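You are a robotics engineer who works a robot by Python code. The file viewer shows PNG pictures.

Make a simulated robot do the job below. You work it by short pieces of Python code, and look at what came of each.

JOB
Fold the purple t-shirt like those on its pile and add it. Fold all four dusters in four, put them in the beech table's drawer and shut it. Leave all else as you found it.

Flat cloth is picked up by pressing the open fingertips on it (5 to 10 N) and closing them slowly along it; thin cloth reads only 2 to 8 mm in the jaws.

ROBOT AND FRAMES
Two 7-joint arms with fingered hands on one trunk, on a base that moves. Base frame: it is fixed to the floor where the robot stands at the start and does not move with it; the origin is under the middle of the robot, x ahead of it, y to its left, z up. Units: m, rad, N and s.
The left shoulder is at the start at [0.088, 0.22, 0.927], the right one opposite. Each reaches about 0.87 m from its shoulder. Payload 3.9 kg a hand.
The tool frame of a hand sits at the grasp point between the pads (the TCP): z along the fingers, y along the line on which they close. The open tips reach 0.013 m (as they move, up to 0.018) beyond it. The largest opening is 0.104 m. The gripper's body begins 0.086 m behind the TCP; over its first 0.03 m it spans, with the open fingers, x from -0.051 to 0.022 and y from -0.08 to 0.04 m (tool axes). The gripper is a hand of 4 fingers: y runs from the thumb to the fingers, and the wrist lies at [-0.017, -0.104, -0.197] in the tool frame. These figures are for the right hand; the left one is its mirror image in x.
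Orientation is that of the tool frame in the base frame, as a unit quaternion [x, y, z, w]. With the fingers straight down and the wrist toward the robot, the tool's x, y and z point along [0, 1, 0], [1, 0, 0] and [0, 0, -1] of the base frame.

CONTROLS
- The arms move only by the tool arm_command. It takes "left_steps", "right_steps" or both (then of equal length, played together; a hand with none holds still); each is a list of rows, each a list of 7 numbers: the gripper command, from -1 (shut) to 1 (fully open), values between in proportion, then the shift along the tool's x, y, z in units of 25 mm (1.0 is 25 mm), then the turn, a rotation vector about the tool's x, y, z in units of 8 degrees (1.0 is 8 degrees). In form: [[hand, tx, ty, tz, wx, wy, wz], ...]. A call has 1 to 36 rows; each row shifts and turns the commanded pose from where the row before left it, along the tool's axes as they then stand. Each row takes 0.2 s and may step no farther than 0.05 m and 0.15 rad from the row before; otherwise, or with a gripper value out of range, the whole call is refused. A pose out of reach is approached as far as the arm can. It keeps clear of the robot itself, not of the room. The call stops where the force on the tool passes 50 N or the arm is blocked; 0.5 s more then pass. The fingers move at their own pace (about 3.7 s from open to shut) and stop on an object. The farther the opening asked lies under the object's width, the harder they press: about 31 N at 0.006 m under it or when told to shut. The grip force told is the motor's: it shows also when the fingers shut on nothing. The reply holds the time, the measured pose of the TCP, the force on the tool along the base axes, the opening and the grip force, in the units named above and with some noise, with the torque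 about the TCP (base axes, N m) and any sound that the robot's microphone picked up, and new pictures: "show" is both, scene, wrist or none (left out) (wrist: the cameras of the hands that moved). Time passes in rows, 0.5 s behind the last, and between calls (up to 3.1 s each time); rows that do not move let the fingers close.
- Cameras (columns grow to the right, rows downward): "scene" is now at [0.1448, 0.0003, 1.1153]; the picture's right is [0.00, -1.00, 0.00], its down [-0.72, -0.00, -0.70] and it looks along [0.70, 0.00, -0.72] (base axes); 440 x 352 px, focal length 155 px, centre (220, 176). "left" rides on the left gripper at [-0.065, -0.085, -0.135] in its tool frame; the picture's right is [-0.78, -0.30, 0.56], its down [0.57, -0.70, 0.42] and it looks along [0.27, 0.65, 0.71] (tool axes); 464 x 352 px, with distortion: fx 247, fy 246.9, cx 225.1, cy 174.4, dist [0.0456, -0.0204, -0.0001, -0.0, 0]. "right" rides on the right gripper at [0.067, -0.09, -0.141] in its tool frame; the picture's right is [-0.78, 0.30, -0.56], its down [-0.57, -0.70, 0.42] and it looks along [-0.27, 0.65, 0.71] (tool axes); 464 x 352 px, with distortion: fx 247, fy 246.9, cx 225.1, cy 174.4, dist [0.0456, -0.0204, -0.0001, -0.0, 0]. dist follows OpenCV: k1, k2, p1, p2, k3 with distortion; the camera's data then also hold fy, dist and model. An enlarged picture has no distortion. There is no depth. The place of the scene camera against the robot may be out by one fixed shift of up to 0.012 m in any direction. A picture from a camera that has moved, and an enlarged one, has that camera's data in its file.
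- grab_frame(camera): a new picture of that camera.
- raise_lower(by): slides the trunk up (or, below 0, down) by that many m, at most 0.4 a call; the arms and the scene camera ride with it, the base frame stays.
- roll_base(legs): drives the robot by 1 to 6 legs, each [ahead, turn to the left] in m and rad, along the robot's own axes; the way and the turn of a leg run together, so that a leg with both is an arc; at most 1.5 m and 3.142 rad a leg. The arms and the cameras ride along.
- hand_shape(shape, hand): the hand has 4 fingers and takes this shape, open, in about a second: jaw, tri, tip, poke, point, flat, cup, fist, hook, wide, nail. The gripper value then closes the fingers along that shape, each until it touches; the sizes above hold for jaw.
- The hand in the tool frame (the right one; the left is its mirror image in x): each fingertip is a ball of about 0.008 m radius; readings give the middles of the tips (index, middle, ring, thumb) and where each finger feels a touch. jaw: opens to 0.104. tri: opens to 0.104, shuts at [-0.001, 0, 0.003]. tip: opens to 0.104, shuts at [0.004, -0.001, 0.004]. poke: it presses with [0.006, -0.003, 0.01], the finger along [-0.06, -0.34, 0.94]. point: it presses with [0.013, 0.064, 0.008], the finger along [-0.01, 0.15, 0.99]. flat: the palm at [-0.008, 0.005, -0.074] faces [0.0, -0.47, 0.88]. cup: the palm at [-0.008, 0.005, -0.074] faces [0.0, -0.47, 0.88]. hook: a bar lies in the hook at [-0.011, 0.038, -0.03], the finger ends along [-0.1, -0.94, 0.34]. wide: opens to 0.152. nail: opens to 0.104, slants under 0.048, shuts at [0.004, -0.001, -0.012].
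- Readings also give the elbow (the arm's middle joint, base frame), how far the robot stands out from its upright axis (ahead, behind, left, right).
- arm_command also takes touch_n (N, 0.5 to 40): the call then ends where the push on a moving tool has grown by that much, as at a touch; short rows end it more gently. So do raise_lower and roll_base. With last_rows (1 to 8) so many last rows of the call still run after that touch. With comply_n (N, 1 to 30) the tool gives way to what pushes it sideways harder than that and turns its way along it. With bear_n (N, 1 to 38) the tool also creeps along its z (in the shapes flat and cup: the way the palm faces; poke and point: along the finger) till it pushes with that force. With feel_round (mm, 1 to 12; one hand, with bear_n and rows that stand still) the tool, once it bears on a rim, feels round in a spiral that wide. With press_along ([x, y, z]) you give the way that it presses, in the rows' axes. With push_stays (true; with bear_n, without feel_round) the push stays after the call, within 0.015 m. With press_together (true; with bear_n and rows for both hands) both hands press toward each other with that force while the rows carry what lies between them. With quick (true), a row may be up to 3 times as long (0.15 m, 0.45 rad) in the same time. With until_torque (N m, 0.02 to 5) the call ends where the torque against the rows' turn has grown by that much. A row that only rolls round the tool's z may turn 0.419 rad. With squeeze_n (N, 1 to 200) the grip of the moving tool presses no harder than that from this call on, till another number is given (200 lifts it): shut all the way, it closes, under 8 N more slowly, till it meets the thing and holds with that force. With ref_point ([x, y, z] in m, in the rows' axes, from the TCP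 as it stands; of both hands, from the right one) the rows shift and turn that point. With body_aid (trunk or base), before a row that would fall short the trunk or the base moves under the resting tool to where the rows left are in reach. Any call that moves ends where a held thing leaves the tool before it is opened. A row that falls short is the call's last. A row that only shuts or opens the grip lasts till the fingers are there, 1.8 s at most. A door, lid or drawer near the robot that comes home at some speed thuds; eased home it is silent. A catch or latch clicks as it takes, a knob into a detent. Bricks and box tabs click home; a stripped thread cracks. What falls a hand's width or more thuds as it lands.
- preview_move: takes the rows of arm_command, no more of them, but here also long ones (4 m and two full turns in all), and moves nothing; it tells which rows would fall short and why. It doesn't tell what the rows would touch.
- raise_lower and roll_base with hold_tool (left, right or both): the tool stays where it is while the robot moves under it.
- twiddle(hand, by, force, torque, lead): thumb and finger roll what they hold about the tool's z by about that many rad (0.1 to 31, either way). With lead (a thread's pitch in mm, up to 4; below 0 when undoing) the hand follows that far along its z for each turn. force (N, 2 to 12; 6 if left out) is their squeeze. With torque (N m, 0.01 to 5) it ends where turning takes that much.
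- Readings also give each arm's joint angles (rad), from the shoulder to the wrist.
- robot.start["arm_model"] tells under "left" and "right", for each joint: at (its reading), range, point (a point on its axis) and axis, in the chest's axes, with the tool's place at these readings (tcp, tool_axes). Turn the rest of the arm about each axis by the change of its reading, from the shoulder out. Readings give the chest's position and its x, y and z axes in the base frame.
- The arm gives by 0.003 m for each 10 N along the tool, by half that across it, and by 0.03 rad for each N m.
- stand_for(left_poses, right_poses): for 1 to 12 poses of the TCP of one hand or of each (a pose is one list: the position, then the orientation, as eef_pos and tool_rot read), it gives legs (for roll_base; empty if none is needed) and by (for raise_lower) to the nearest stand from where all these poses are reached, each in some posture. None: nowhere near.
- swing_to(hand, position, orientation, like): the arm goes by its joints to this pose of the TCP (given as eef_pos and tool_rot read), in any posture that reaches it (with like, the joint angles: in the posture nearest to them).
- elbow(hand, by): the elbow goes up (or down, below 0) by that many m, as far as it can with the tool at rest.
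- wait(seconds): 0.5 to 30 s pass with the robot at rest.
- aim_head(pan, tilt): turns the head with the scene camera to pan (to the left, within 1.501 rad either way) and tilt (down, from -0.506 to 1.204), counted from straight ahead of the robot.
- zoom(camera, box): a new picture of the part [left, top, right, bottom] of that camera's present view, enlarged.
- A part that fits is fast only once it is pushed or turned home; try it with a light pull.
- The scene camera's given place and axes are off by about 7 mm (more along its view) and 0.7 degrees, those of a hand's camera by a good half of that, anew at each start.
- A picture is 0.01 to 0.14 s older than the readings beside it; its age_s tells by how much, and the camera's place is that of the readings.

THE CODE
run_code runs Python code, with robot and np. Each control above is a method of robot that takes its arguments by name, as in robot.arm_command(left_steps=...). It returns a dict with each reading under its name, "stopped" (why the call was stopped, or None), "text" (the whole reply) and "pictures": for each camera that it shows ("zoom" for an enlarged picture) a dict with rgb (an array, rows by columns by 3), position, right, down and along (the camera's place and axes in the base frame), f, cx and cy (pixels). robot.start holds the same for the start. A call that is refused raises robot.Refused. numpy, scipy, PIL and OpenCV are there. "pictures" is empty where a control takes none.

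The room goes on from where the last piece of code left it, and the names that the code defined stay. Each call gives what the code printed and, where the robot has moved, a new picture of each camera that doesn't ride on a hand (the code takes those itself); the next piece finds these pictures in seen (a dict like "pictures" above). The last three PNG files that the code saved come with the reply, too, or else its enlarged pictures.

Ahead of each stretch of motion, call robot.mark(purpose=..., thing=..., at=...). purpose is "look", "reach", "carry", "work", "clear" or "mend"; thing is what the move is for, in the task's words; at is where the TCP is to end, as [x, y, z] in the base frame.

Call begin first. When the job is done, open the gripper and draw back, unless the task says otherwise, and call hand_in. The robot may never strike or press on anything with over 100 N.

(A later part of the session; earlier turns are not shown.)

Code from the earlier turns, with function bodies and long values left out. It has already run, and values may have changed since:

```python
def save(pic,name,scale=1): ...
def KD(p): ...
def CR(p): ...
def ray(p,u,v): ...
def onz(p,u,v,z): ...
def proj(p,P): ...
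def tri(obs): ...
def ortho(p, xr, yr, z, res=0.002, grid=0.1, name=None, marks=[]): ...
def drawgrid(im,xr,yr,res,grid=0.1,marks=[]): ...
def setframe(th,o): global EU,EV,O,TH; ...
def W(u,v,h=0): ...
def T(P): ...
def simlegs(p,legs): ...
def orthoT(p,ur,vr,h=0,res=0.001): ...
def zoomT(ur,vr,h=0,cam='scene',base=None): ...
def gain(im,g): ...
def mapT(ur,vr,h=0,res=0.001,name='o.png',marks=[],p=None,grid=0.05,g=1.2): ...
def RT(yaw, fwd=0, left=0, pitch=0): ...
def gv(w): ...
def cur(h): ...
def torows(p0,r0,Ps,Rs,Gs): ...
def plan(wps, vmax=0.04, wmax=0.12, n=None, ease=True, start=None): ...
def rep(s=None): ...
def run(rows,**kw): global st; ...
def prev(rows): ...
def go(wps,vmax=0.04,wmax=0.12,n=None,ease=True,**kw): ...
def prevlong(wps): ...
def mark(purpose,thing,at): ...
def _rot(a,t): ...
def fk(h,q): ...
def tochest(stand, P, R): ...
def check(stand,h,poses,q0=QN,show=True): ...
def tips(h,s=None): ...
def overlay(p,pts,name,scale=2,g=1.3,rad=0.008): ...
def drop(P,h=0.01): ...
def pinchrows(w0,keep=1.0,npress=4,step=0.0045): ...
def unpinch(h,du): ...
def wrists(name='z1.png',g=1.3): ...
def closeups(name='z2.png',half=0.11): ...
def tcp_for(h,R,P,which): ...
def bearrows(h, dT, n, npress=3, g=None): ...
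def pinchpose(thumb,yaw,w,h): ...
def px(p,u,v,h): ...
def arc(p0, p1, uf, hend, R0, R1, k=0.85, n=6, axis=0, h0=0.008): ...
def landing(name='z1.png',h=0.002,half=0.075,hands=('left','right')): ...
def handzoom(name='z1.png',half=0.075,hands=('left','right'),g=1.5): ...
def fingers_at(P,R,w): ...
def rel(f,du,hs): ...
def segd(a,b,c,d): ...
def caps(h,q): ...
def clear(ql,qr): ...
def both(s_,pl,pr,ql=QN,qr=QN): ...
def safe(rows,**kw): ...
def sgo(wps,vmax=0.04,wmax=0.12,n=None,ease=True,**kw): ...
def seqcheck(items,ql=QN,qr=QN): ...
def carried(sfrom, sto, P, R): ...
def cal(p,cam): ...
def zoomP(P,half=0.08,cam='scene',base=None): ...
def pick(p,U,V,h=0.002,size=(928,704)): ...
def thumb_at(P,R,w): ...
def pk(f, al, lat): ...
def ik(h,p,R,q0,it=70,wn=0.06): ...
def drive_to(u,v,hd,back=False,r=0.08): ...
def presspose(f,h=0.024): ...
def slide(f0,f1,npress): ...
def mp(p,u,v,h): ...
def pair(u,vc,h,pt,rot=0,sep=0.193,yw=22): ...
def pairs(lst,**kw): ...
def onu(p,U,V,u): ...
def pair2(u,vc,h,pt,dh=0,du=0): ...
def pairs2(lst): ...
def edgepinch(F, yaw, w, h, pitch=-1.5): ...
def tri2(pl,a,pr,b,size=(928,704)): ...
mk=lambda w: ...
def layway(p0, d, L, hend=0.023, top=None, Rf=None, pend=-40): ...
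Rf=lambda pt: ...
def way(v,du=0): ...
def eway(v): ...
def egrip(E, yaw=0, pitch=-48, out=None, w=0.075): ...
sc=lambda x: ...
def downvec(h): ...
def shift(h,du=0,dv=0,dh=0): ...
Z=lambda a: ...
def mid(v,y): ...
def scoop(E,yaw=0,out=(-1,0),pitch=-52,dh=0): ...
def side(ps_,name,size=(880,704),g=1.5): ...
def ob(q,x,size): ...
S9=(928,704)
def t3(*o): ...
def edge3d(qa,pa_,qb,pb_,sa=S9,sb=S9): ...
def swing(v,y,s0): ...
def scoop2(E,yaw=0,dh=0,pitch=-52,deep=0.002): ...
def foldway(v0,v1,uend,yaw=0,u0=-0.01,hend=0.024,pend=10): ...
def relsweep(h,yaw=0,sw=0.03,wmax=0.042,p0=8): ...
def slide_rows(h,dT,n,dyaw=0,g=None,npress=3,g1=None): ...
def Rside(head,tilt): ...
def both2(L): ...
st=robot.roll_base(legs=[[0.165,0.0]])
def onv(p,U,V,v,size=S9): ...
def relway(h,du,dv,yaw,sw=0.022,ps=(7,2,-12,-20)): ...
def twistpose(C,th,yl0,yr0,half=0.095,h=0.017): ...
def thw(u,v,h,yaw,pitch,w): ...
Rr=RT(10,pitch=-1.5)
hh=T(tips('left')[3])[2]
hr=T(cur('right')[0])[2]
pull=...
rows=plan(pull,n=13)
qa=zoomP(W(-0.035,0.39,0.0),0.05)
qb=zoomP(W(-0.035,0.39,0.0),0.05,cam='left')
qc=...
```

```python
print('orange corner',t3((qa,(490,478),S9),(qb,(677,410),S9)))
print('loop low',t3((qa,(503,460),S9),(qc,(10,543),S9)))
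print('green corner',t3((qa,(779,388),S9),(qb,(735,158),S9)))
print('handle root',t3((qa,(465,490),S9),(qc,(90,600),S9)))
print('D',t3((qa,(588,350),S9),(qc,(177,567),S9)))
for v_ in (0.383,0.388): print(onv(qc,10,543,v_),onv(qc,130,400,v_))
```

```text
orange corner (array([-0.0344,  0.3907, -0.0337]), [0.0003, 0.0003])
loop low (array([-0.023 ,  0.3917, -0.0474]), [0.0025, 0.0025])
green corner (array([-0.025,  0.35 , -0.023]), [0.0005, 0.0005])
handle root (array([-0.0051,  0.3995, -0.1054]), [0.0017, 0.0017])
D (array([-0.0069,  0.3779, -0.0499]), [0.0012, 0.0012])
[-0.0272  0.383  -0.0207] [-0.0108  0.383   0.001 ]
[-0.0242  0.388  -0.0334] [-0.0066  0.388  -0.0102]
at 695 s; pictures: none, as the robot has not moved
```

```python
safe({'left':bearrows('left',(0.0135,0),3,npress=1),'right':bearrows('right',(0.002,0),3,npress=1)},bear_n=4)
rep()
for ub,cz in [(-0.72,1.13),(-0.74,1.11),(-0.74,1.05)]:
    s_=(ub,0.3357,0,cz); print(s_)
    Rh=RT(0,pitch=-68)
    check(s_,'right',[(W(-0.09,0.30,-0.06),Rh),(W(-0.04,0.30,-0.085),Rh),(W(-0.2,0.30,-0.085),Rh),(W(-0.37,0.30,-0.085),Rh),(W(-0.003,0.265,-0.005),RT(5,pitch=-55)),(W(-0.2,0.22,-0.105),RT(5,pitch=-15)),(W(-0.003,0.085,-0.005),RT(0,pitch=-55))],st['right_joint angles'])
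    check(s_,'left',[(W(-0.003,0.465,-0.005),RT(-5,pitch=-55)),(W(-0.2,0.42,-0.105),RT(-5,pitch=-15)),(W(-0.003,0.69,-0.005),RT(0,pitch=-55))])
```

```text
left uvh [0.0501 0.4509 0.0164] F [-2.2, 0.5, 3.6] w 0.0285 gf 0.4 q [0.831, 1.112, -1.489, 2.019, 0.368, -0.716, 1.148]
right uvh [0.0391 0.2672 0.0151] F [0.5, -0.1, 3.5] w 0.0394 gf 0.0 q [0.197, 0.532, -0.846, 1.962, -0.002, -1.189, 0.869]
stopped: None | t 695.8 | chest z 1.2294 | base [-0.4589  0.3357] -0.2
   left joints allow a turn about the tool's z of : [0.524, -1.396]
   right joints allow a turn about the tool's z of : [1.222, -4.189]
(-0.72, 0.3357, 0, 1.13)
   r [-0.09  0.3  -0.06] err 0.000 q [ 0.28  0.22 -0.76  1.03 -1.98 -0.95  2.45] margin 0.56 j7 elbow [ 0.18 -0.26 -0.27]
   r [-0.04  0.3  -0.08] err 0.000 q [ 0.47  0.11 -0.74  0.65 -2.06 -0.99  2.65] margin 0.36 j7 elbow [ 0.23 -0.22 -0.25]
   r [-0.2   0.3  -0.08] err 0.000 q [-0.    0.27 -0.8   1.25 -2.11 -1.03  2.41] margin 0.59 j7 elbow [ 0.09 -0.28 -0.28]
   r [-0.37  0.3  -0.08] err 0.000 q [-0.37  0.39 -0.91  1.51 -2.26 -1.2   2.37] margin 0.60 j5 elbow [-0.03 -0.31 -0.26]
   r [-0.    0.26 -0.01] err 0.000 q [ 0.38  0.28 -0.56  1.15 -1.69 -0.47  2.18] margin 0.68 j2 elbow [ 0.21 -0.28 -0.25]
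   r [-0.2   0.22 -0.1 ] err 0.000 q [-0.08  0.39 -0.65  1.87 -0.36 -0.86  0.84] margin 0.64 j4 elbow [ 0.07 -0.32 -0.28]
   r [-0.    0.08 -0.01] err 0.000 q [ 0.21 -0.08  0.13  1.32 -0.49  0.11  0.39] margin 0.32 j2 elbow [ 0.16 -0.2  -0.28]
   l [-0.    0.46 -0.01] err 0.000 q [ 0.23 -0.3   0.09  1.29 -0.53  0.11  0.22] margin 0.10 j2 elbow [ 0.16  0.14 -0.26]
   l [-0.2   0.42 -0.1 ] err 0.000 q [-0.18  0.04 -0.53  1.82 -0.46 -0.82  0.54] margin 0.44 j2 elbow [ 0.04  0.22 -0.29]
   l [-0.    0.69 -0.01] err 0.000 q [ 0.2   0.25  0.03  1.28 -0.09  0.12  0.33] margin 0.65 j2 elbow [ 0.16  0.29 -0.27]
(-0.74, 0.3357, 0, 1.11)
   r [-0.09  0.3  -0.06] err 0.000 q [ 0.32  0.22 -0.74  1.04 -1.95 -0.91  2.42] margin 0.59 j7 elbow [ 0.19 -0.26 -0.26]
   r [-0.04  0.3  -0.08] err 0.000 q [ 0.51  0.12 -0.72  0.66 -2.03 -0.95  2.62] margin 0.38 j7 elbow [ 0.24 -0.22 -0.24]
   r [-0.2   0.3  -0.08] err 0.000 q [ 0.02  0.27 -0.77  1.29 -2.07 -0.98  2.37] margin 0.63 j7 elbow [ 0.1  -0.28 -0.28]
   r [-0.37  0.3  -0.08] err 0.000 q [-0.36  0.4  -0.89  1.58 -2.23 -1.14  2.33] margin 0.63 j5 elbow [-0.02 -0.31 -0.26]
   r [-0.    0.26 -0.01] err 0.000 q [ 0.43  0.27 -0.54  1.13 -1.63 -0.44  2.13] margin 0.67 j2 elbow [ 0.22 -0.27 -0.25]
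   r [-0.2   0.22 -0.1 ] err 0.000 q [-0.    0.41 -0.65  1.88 -0.3  -0.91  0.82] margin 0.64 j4 elbow [ 0.09 -0.32 -0.27]
   r [-0.    0.08 -0.01] err 0.000 q [ 0.27 -0.06  0.14  1.28 -0.54  0.08  0.46] margin 0.34 j2 elbow [ 0.18 -0.2  -0.27]
   l [-0.    0.46 -0.01] err 0.000 q [ 0.3  -0.3   0.13  1.26 -0.61  0.09  0.3 ] margin 0.11 j2 elbow [ 0.18  0.14 -0.26]
   l [-0.2   0.42 -0.1 ] err 0.000 q [-0.1   0.07 -0.53  1.82 -0.41 -0.89  0.54] margin 0.47 j2 elbow [ 0.07  0.23 -0.29]
   l [-0.    0.69 -0.01] err 0.000 q [ 0.26  0.27  0.03  1.25 -0.1   0.09  0.36] margin 0.67 j2 elbow [ 0.18  0.29 -0.26]
(-0.74, 0.3357, 0, 1.05)
   r [-0.09  0.3  -0.06] err 0.000 q [ 0.28  0.27 -0.71  1.27 -1.83 -0.82  2.22] margin 0.67 j2 elbow [ 0.18 -0.27 -0.27]
   r [-0.04  0.3  -0.08] err 0.000 q [ 0.43  0.2  -0.69  0.98 -1.91 -0.83  2.4 ] margin 0.60 j7 elbow [ 0.22 -0.25 -0.25]
   r [-0.2   0.3  -0.08] err 0.000 q [-0.03  0.3  -0.74  1.52 -1.99 -0.88  2.2 ] margin 0.70 j2 elbow [ 0.08 -0.29 -0.28]
   r [-0.37  0.3  -0.08] err 0.000 q [-0.42  0.44 -0.89  1.81 -2.18 -1.05  2.2 ] margin 0.68 j5 elbow [-0.04 -0.32 -0.25]
   r [-0.    0.26 -0.01] err 0.000 q [ 0.41  0.23 -0.47  1.3  -1.32 -0.41  1.71] margin 0.63 j2 elbow [ 0.22 -0.26 -0.25]
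   r [-0.2   0.22 -0.1 ] err 0.000 q [ 0.05  0.45 -0.64  2.04 -0.2  -1.08  0.78] margin 0.48 j4 elbow [ 0.11 -0.33 -0.27]
   r [-0.    0.08 -0.01] err 0.000 q [ 0.26  0.1   0.    1.4  -0.86 -0.07  0.96] margin 0.51 j2 elbow [ 0.18 -0.25 -0.27]
   l [-0.    0.46 -0.01] err 0.000 q [ 0.34  0.28 -0.36  1.34 -1.35 -0.28  1.73] margin 0.69 j2 elbow [ 0.2   0.29 -0.25]
   l [-0.2   0.42 -0.1 ] err 0.000 q [ 0.09  0.39 -0.69  2.   -0.26 -1.12  0.81] margin 0.52 j4 elbow [ 0.12  0.31 -0.27]
   l [-0.    0.69 -0.01] err 0.000 q [ 0.25  0.36 -0.01  1.36 -0.42 -0.01  0.78] margin 0.76 j2 elbow [ 0.18  0.32 -0.25]
at 696 s; pictures: scene
```

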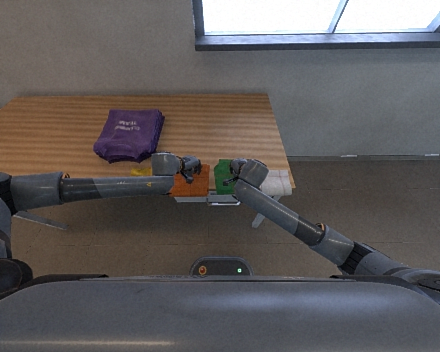

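```python
mark('reach','drawer handle',W(-0.04,0.31,-0.085))
ok=sgo({'left':[(shift('left',0,0,0.04),None,None),(W(0.10,0.49,0.15),RT(-15,pitch=-20),gv(0.05)),(W(0.17,0.50,0.225),RT(-6,pitch=-35),gv(0.06))],
        'right':[(shift('right',0,0,0.04),None,None),(W(0.075,0.285,0.085),RT(6,pitch=-32),gv(0.045)),(W(0.12,0.305,0.09),RT(2,pitch=-58),gv(0.045))]},vmax=0.035)
pm=mapT((-0.1,0.4),(-0.05,0.8),0.012,0.0008,'m0.png')
if ok:
    st=robot.roll_base(legs=[[-0.27,0.0]])
    print(st['stopped'])
    if not st['stopped']: st=robot.raise_lower(by=-0.13)
rep()
qa=zoomP(W(-0.03,0.36,-0.04),0.36); side([qa],'z1.png',(1392,1056),g=1.3)
wrists('z2.png')
```

```text
None
left uvh [-0.0999  0.5033  0.0951] F [-0.4, 0.0, 0.3] w 0.0579 gf 0.1 q [0.731, 1.243, -1.124, 2.08, -0.178, -0.869, 1.656]
right uvh [-0.1509  0.3091 -0.0418] F [0.0, -0.2, 0.2] w 0.0442 gf 0.2 q [0.168, 0.394, -0.874, 1.511, -1.525, -0.852, 1.981]
stopped: None | t 703.4 | chest z 1.0998 | base [-0.7359  0.3376] -0.5
at 703 s; pictures: scene, m0.png, z1.png, z2.png
```

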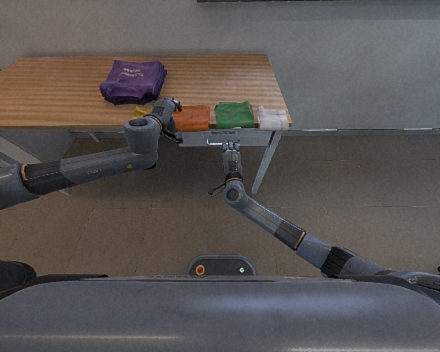

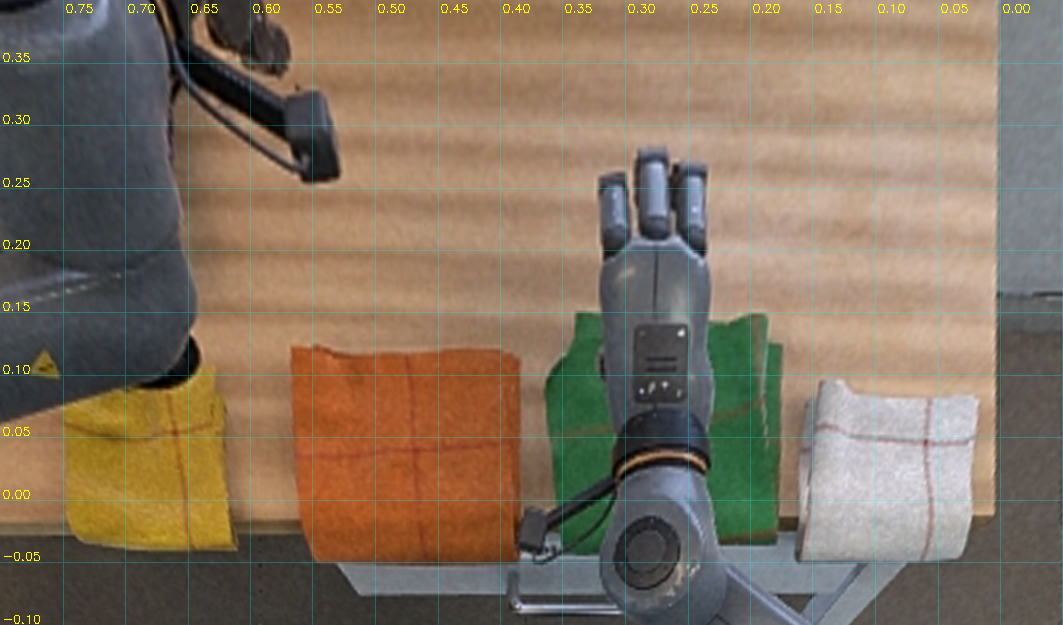

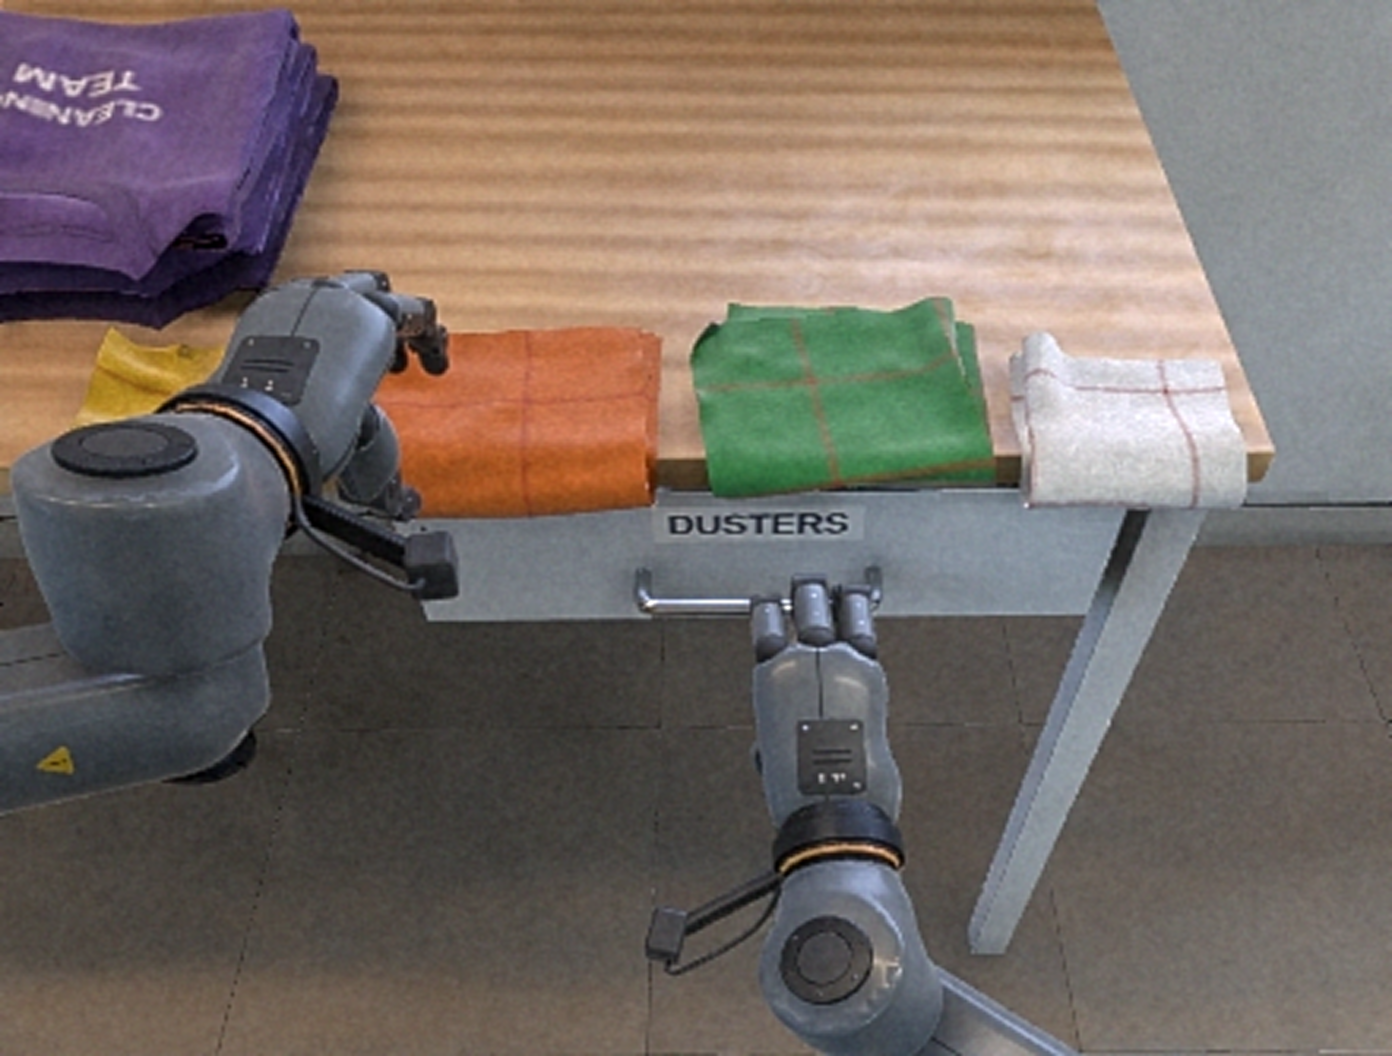

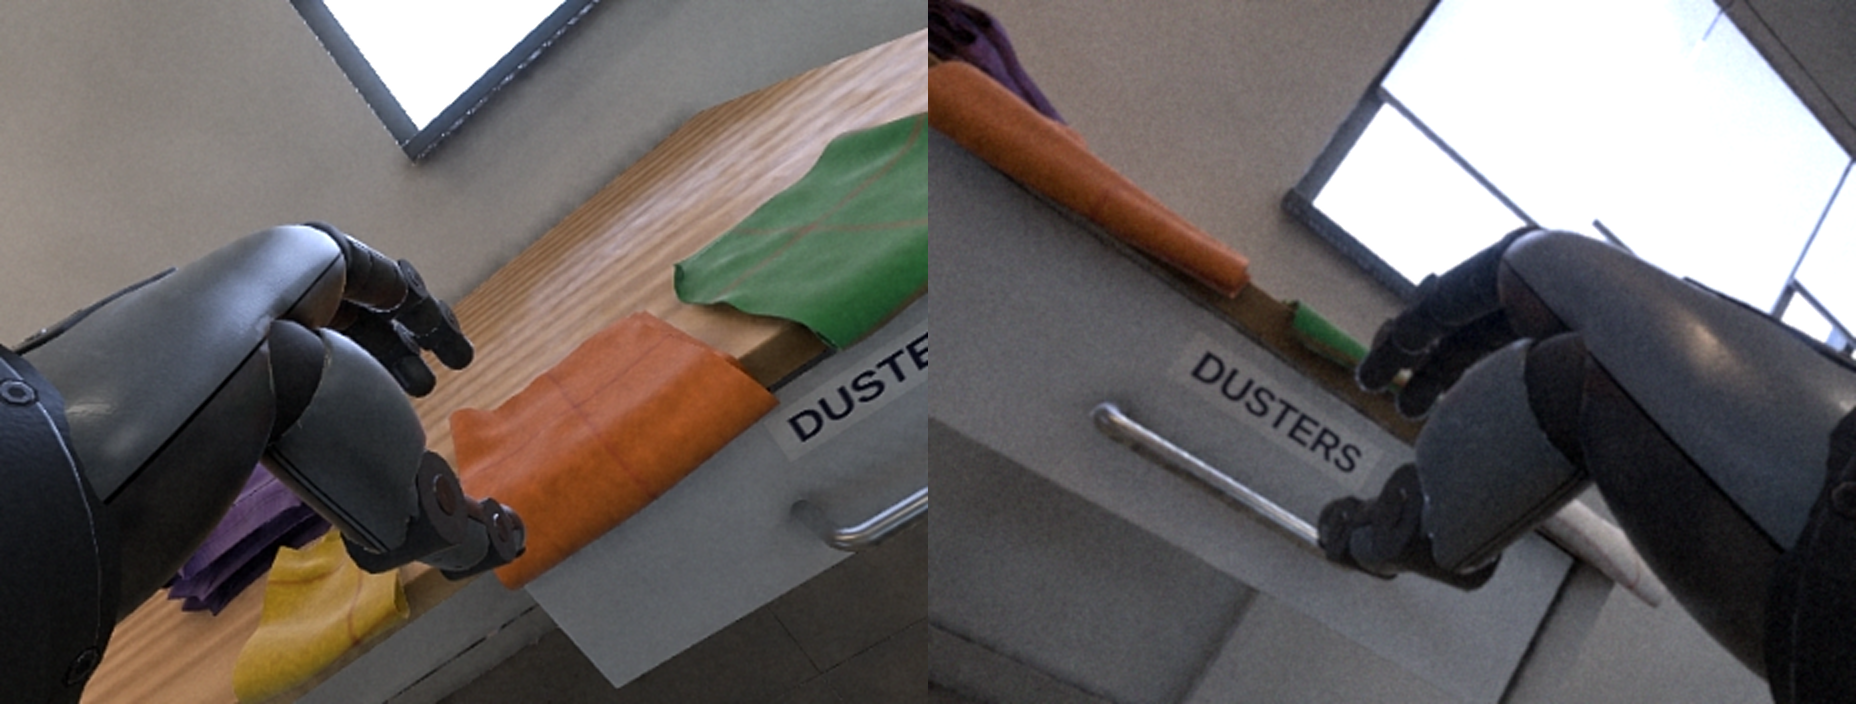

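```python
qo=zoomP(W(-0.03,0.47,-0.02),0.09,cam='right'); qh=zoomP(W(-0.04,0.35,-0.085),0.07,cam='right'); side([qo,qh],'z1.png',S9,g=2.4)
qs=zoomP(W(-0.04,0.35,-0.085),0.09); qw=zoomP(W(-0.03,0.1,-0.02),0.08,cam='right'); side([qs,qw],'z2.png',S9,g=1.8)
print(T(qo['position']))
```

```text
[-0.3212  0.3694 -0.0431]
at 703 s; pictures: z1.png, z2.png
```

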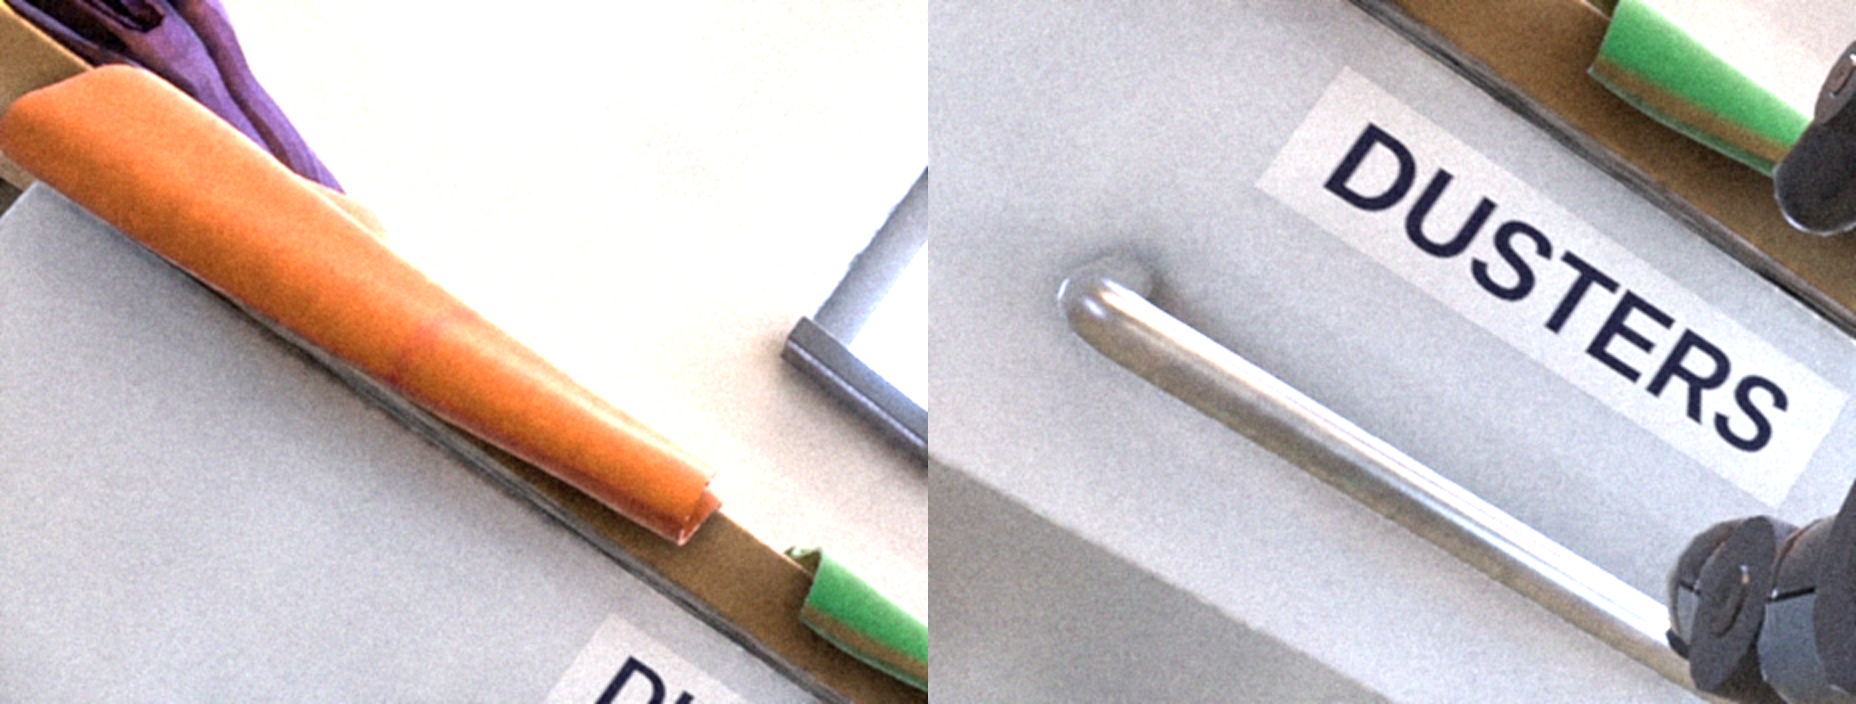

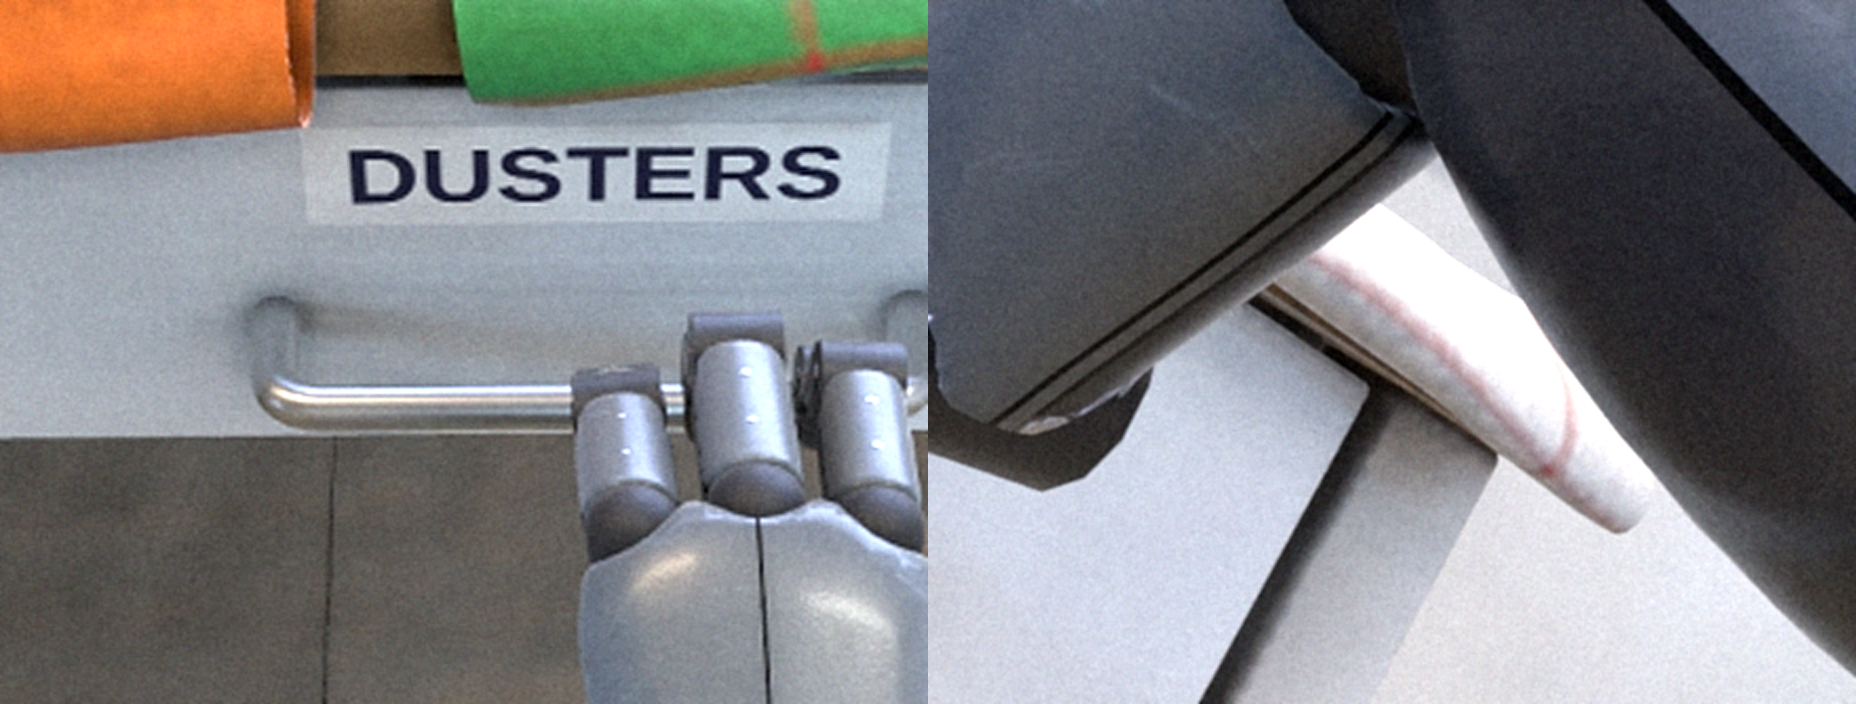

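```python
B=edge3d(qs,[(330,407),(450,407),(560,407)],qh,[(200,335),(300,392),(450,482),(600,568),(730,645)])
print('D',t3((qs,(350,150),S9),(qh,(440,124),S9)),'S',t3((qs,(890,124),S9),(qh,(918,395),S9)))
print('elbow of bar',t3((qs,(278,392),S9),(qh,(165,297),S9)))
```

```text
(330, 407) [-0.0346  0.3864 -0.1067] 0.0001 [221. 347.]
(450, 407) [-0.0349  0.3566 -0.1065] 0.0001 [357. 426.]
(560, 407) [-0.0348  0.3292 -0.1066] 0.0003 [476. 497.]
D (array([-0.0008,  0.3796, -0.0495]), [0.0001, 0.0001]) S (array([-0.0024,  0.2501, -0.0404]), [0.0004, 0.0004])
elbow of bar (array([-0.031 ,  0.3999, -0.1048]), [0.0003, 0.0003])
at 703 s; pictures: none, as the robot has not moved
```

```python
def onU(p,x,u,size=S9):
    Hh,Ww=p['rgb'].shape[:2]; return onu(p,x[0]*Ww/size[0],x[1]*Hh/size[1],u).round(4)
print('slab top',onU(qo,(745,525),-0.008),'slab bottom',onU(qo,(690,600),-0.008),'panel top',onU(qo,(680,605),-0.003))
print('panel bottom R cam',onU(qh,(200,580),-0.003),'scene',onU(qs,(150,437),-0.003),'scene slab bottom',onU(qs,(380,76),-0.008))
pl=cal(robot.grab_frame(camera='left')['pictures']['left'],'left')
print('bar elbow L+R',t3((pl,(845,538),S9),(qh,(165,297),S9)))
print('panel corner',onU(pl,(617,688),-0.003),onU(pl,(527,590),-0.003),'right top corner',onU(qw,(440,388),-0.003))
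```

```text
slab top [-0.008   0.3753  0.0014] slab bottom [-0.008   0.3751 -0.026 ] panel top [-0.003   0.3766 -0.0286]
panel bottom R cam [-0.003   0.3629 -0.1563] scene [-0.003   0.4379 -0.151 ] scene slab bottom [-0.008   0.3712 -0.02  ]
bar elbow L+R (array([-0.0254,  0.4019, -0.1065]), [0.0012, 0.0012])
panel corner [-0.003   0.5641 -0.1477] [-0.003   0.5644 -0.0503] right top corner [-0.003   0.0763 -0.0275]
at 703 s; pictures: none, as the robot has not moved
```

```python
Rh=RT(0,pitch=-76); zz=Rh.apply([0,0,1]); PH=W(-0.034,0.33,-0.1045)+0.007*zz
mark('reach','drawer handle',PH)
sgo({'right':[(PH-0.075*zz,Rh,gv(0.036)),(PH-0.028*zz,Rh,gv(0.036))]},vmax=0.025)
rep()
q1=zoomP(PH,0.05,cam='right'); q2=zoomP(PH,0.06); side([q1,q2],'z1.png',S9,g=2.0)
try:
    q3=zoomP(PH,0.06,cam='left'); side([q3],'z2.png',S9,g=2)
except Exception as e: print(e)
```

```text
left uvh [-0.0998  0.5032  0.094 ] F [-0.3, -0.2, 0.3] w 0.0579 gf 0.0 q [0.73, 1.243, -1.124, 2.079, -0.178, -0.867, 1.656]
right uvh [-0.0542  0.3296 -0.1001] F [-0.1, 0.2, 0.1] w 0.0349 gf 0.2 q [0.641, 0.0, -0.97, 0.342, -1.894, -1.241, 2.758]
stopped: None | t 705.3 | chest z 1.0998 | base [-0.7359  0.3376] -0.5
   right joints allow a turn about the tool's z of : [0.175, -4.712]
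at 705 s; pictures: scene, z1.png, z2.png
```

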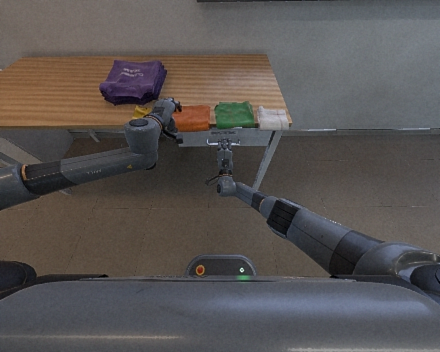

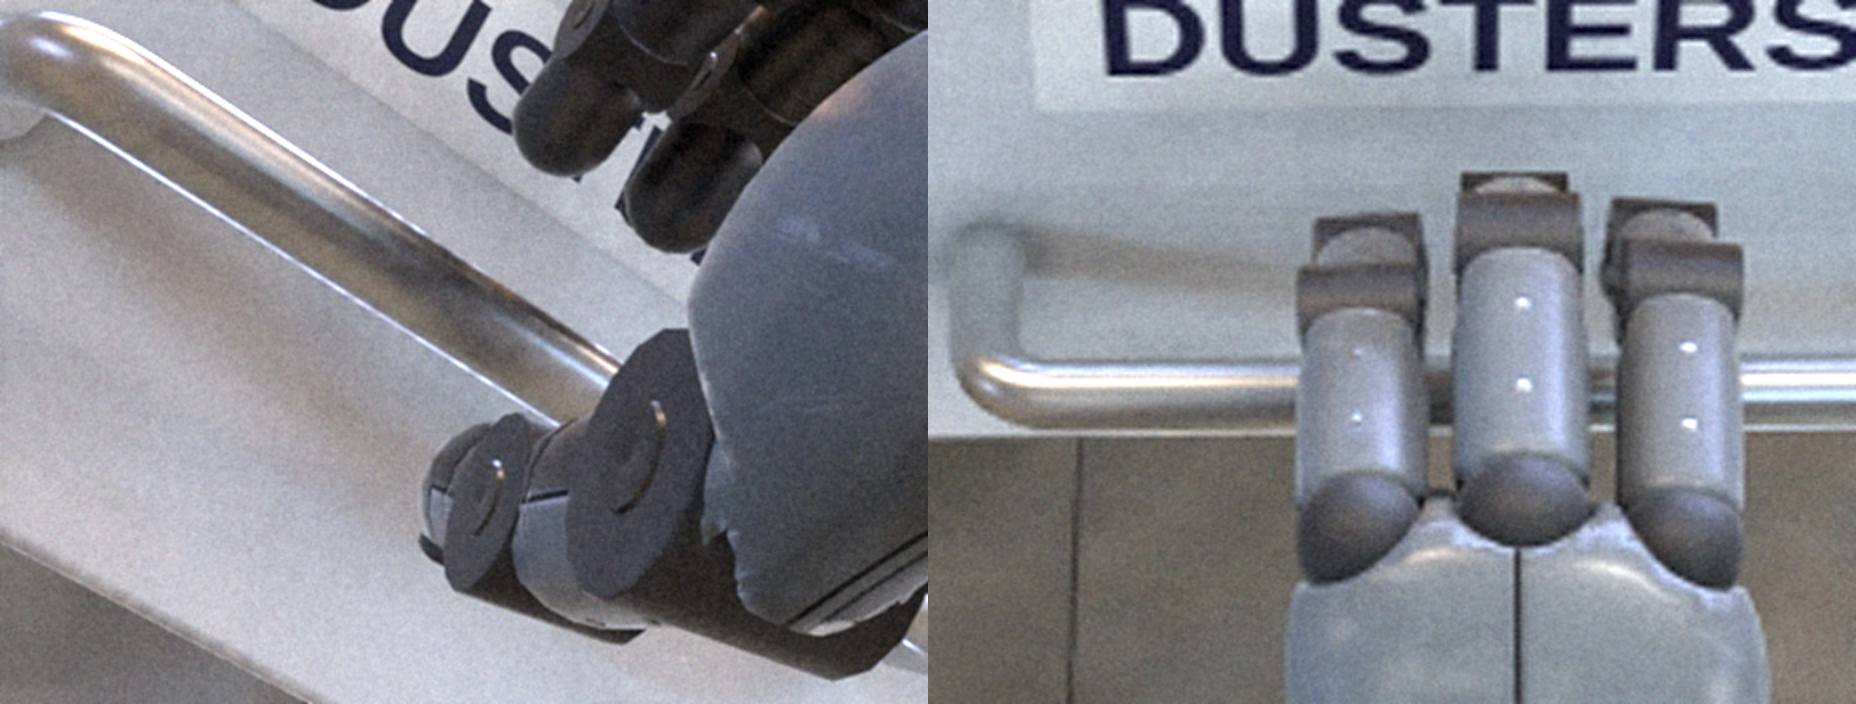

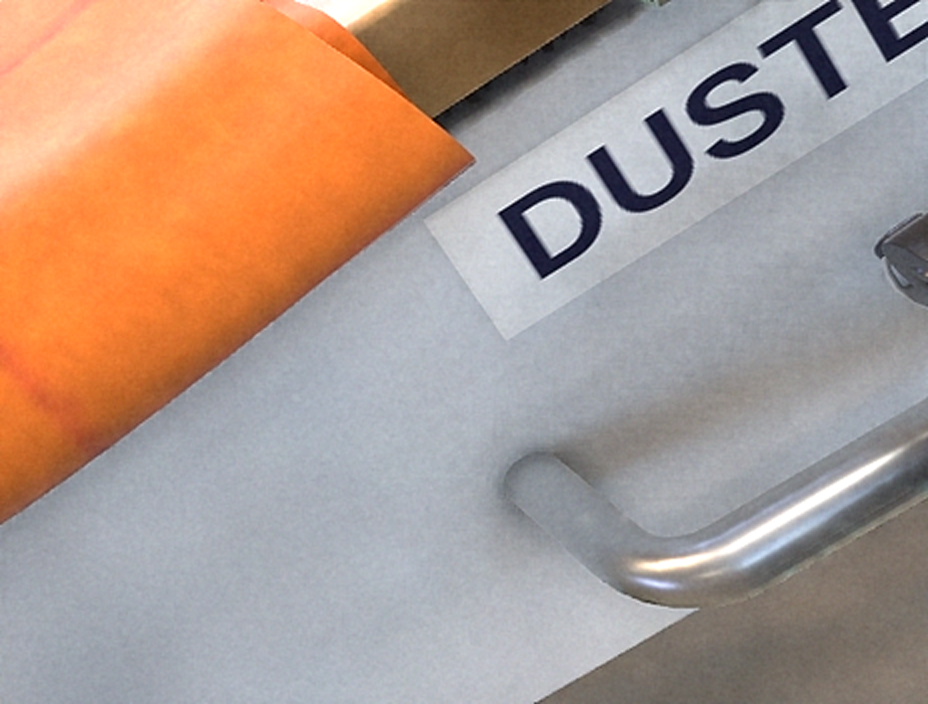

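```python
B=edge3d(q1,[(200,150),(350,255),(500,360)],q2,[(60,393),(200,393),(370,393),(600,393)])
for pt in (-74,-70,-66,-62,-58):
    Rh=RT(0,pitch=pt); zz=Rh.apply([0,0,1]); PH=W(B[:,0].mean(),0.33,B[:,2].mean())+0.007*zz
    rows=plan({'right':[(PH-0.024*zz,Rh,gv(0.034)),(PH,Rh,gv(0.034))]},vmax=0.012)
    print(pt,prev(rows).split('right fingertips')[0][:150].strip()); check((-0.7359,0.3376,-0.5,1.0998),'right',[(PH,Rh)],st['right_joint angles'])
```

```text
(200, 150) [-0.0375  0.377  -0.104 ] 0.0001 [200. 393.]
(350, 255) [-0.0369  0.3534 -0.1048] 0.0002 [347. 393.]
(500, 360) [-0.0362  0.3279 -0.1056] 0.0002 [505. 393.]
-74 right hand would fall short: row 5 (row 5: joint 4 at its end (1 is at the shoulder); short by 0.005 m and 0.0 rad; another posture of the arm reaches
   r [-0.03  0.33 -0.11] err 0.081 q [ 0.7  -0.11 -0.42  0.31 -2.45 -1.16  2.86] margin 0.14 j7 elbow [ 0.27 -0.16 -0.21]
-70 every row is in reach
   r [-0.03  0.33 -0.11] err 0.015 q [ 0.67 -0.05 -0.68  0.31 -2.14 -1.08  2.78] margin 0.23 j7 elbow [ 0.27 -0.17 -0.22]
-66 every row is in reach
   r [-0.03  0.33 -0.11] err 0.000 q [ 0.6   0.01 -0.73  0.47 -2.02 -0.97  2.66] margin 0.34 j7 elbow [ 0.25 -0.19 -0.23]
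-62 every row is in reach
   r [-0.03  0.33 -0.11] err 0.000 q [ 0.56  0.04 -0.72  0.6  -1.96 -0.87  2.55] margin 0.45 j2 elbow [ 0.24 -0.2  -0.24]
-58 every row is in reach
   r [-0.03  0.33 -0.11] err 0.000 q [ 0.52  0.06 -0.71  0.69 -1.88 -0.79  2.45] margin 0.46 j2 elbow [ 0.24 -0.21 -0.24]
at 705 s; pictures: scene
```

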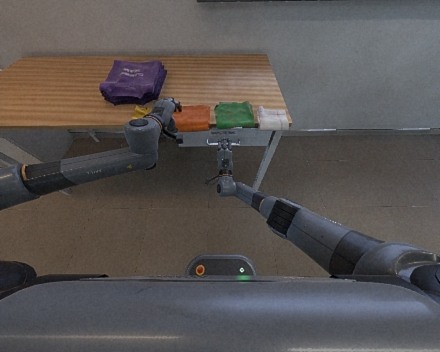

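```python
Rh=RT(0,pitch=-62); zz=Rh.apply([0,0,1]); PH=W(-0.0368,0.33,-0.105)+Rh.apply([0,-0.002,0.0045])
sgo({'right':[(PH-0.02*zz,Rh,gv(0.03)),(PH,Rh,gv(0.03))]},vmax=0.01,wmax=0.07)
print(st['right_wrist_force'],st['stopped'])
q1=zoomP(PH,0.04,cam='right')
if np.linalg.norm(st['right_wrist_force'])<6:
    rows=plan({'right':[(PH+Rh.apply([0,0.002,0.0015]),Rh,-1)]},n=6,ease=False); rows['right']+=[[-1,0,0,0,0,0,0]]
    run(rows,squeeze_n=25)
rep(); print([T(x) for x in tips('right')])
q2=zoomP(PH,0.04,cam='right'); side([q1,q2],'z1.png',S9,g=2.0)
```

```text
[-0.4, -0.2, 0.1] None
left uvh [-0.0988  0.504   0.0933] F [-0.4, -0.1, 0.3] w 0.0579 gf 0.1 q [0.73, 1.243, -1.124, 2.079, -0.178, -0.867, 1.656]
right uvh [-0.0321  0.3299 -0.1128] F [-3.8, 2.1, -7.3] w 0.0054 gf 24.9 q [0.583, 0.106, -0.911, 0.623, -1.745, -0.934, 2.524]
stopped: None | t 710.3 | chest z 1.0998 | base [-0.7359  0.3376] -0.5
   right_touch : [None, None, None, [0.0008, -0.0034, -0.0069]]
   right joints allow a turn about the tool's z of : [0.698, -2.269]
[array([-0.0283,  0.3369, -0.1103]), array([-0.0289,  0.319 , -0.109 ]), array([-0.0294,  0.2999, -0.107 ]), array([-0.0348,  0.3296, -0.1176])]
at 710 s; pictures: scene, z1.png
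```

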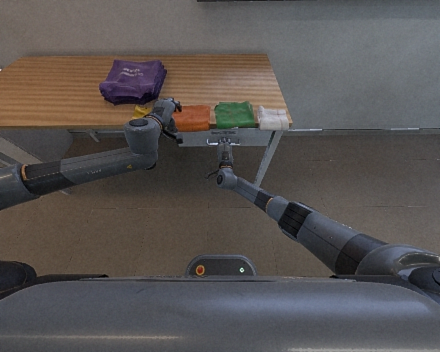

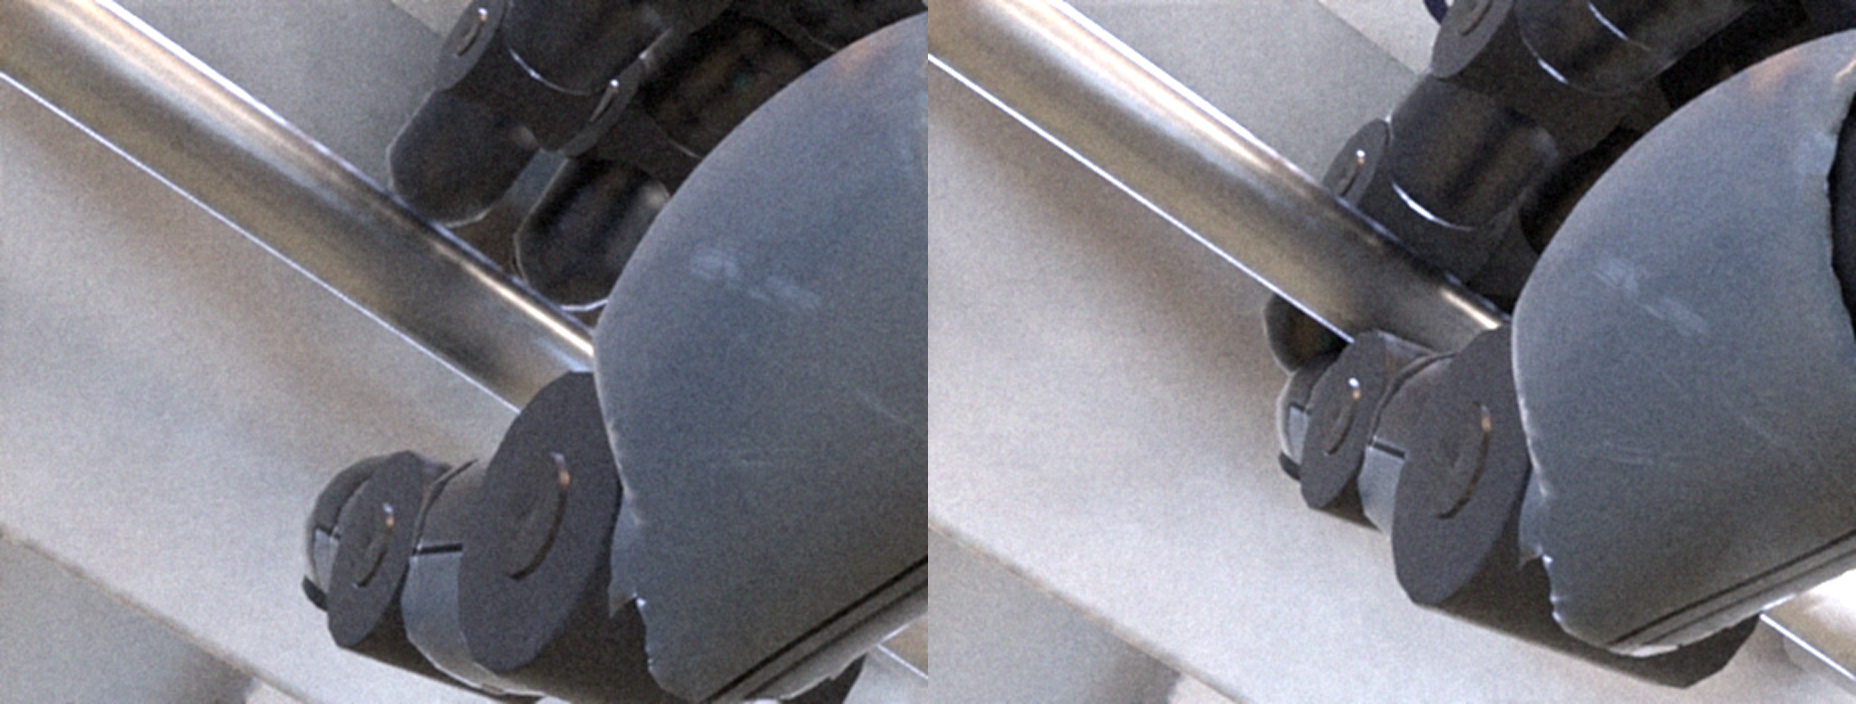

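```python
mark('work','drawer',W(-0.23,0.33,-0.11))
rows=plan({'right':[(shift('right',-0.20,0,0),None,-1)]},n=16)
safe(rows,comply_n=5)
rep(); print(st.get('sound'))
qa=zoomP(W(-0.1,0.32,-0.08),0.34); side([qa],'z1.png',(1392,1056),g=1.4)
wrists('z2.png')
```

```text
left uvh [-0.0992  0.5037  0.0934] F [-0.3, 0.0, 0.3] w 0.0579 gf 0.1 q [0.73, 1.243, -1.124, 2.079, -0.18, -0.867, 1.658]
right uvh [-0.2278  0.3302 -0.1154] F [4.2, -1.0, 0.2] w 0.0026 gf 24.6 q [0.101, 0.321, -1.037, 1.292, -1.792, -1.143, 2.232]
stopped: None | t 713.9 | chest z 1.0998 | base [-0.7359  0.3376] -0.5
   right_touch : [[0.0084, 0.0092, -0.0121], None, [-0.0309, 0.0069, -0.0084], [-0.0007, -0.0011, -0.0063]]
   right joints allow a turn about the tool's z of : [1.047, -1.222]
None
at 714 s; pictures: scene, z1.png, z2.png
```

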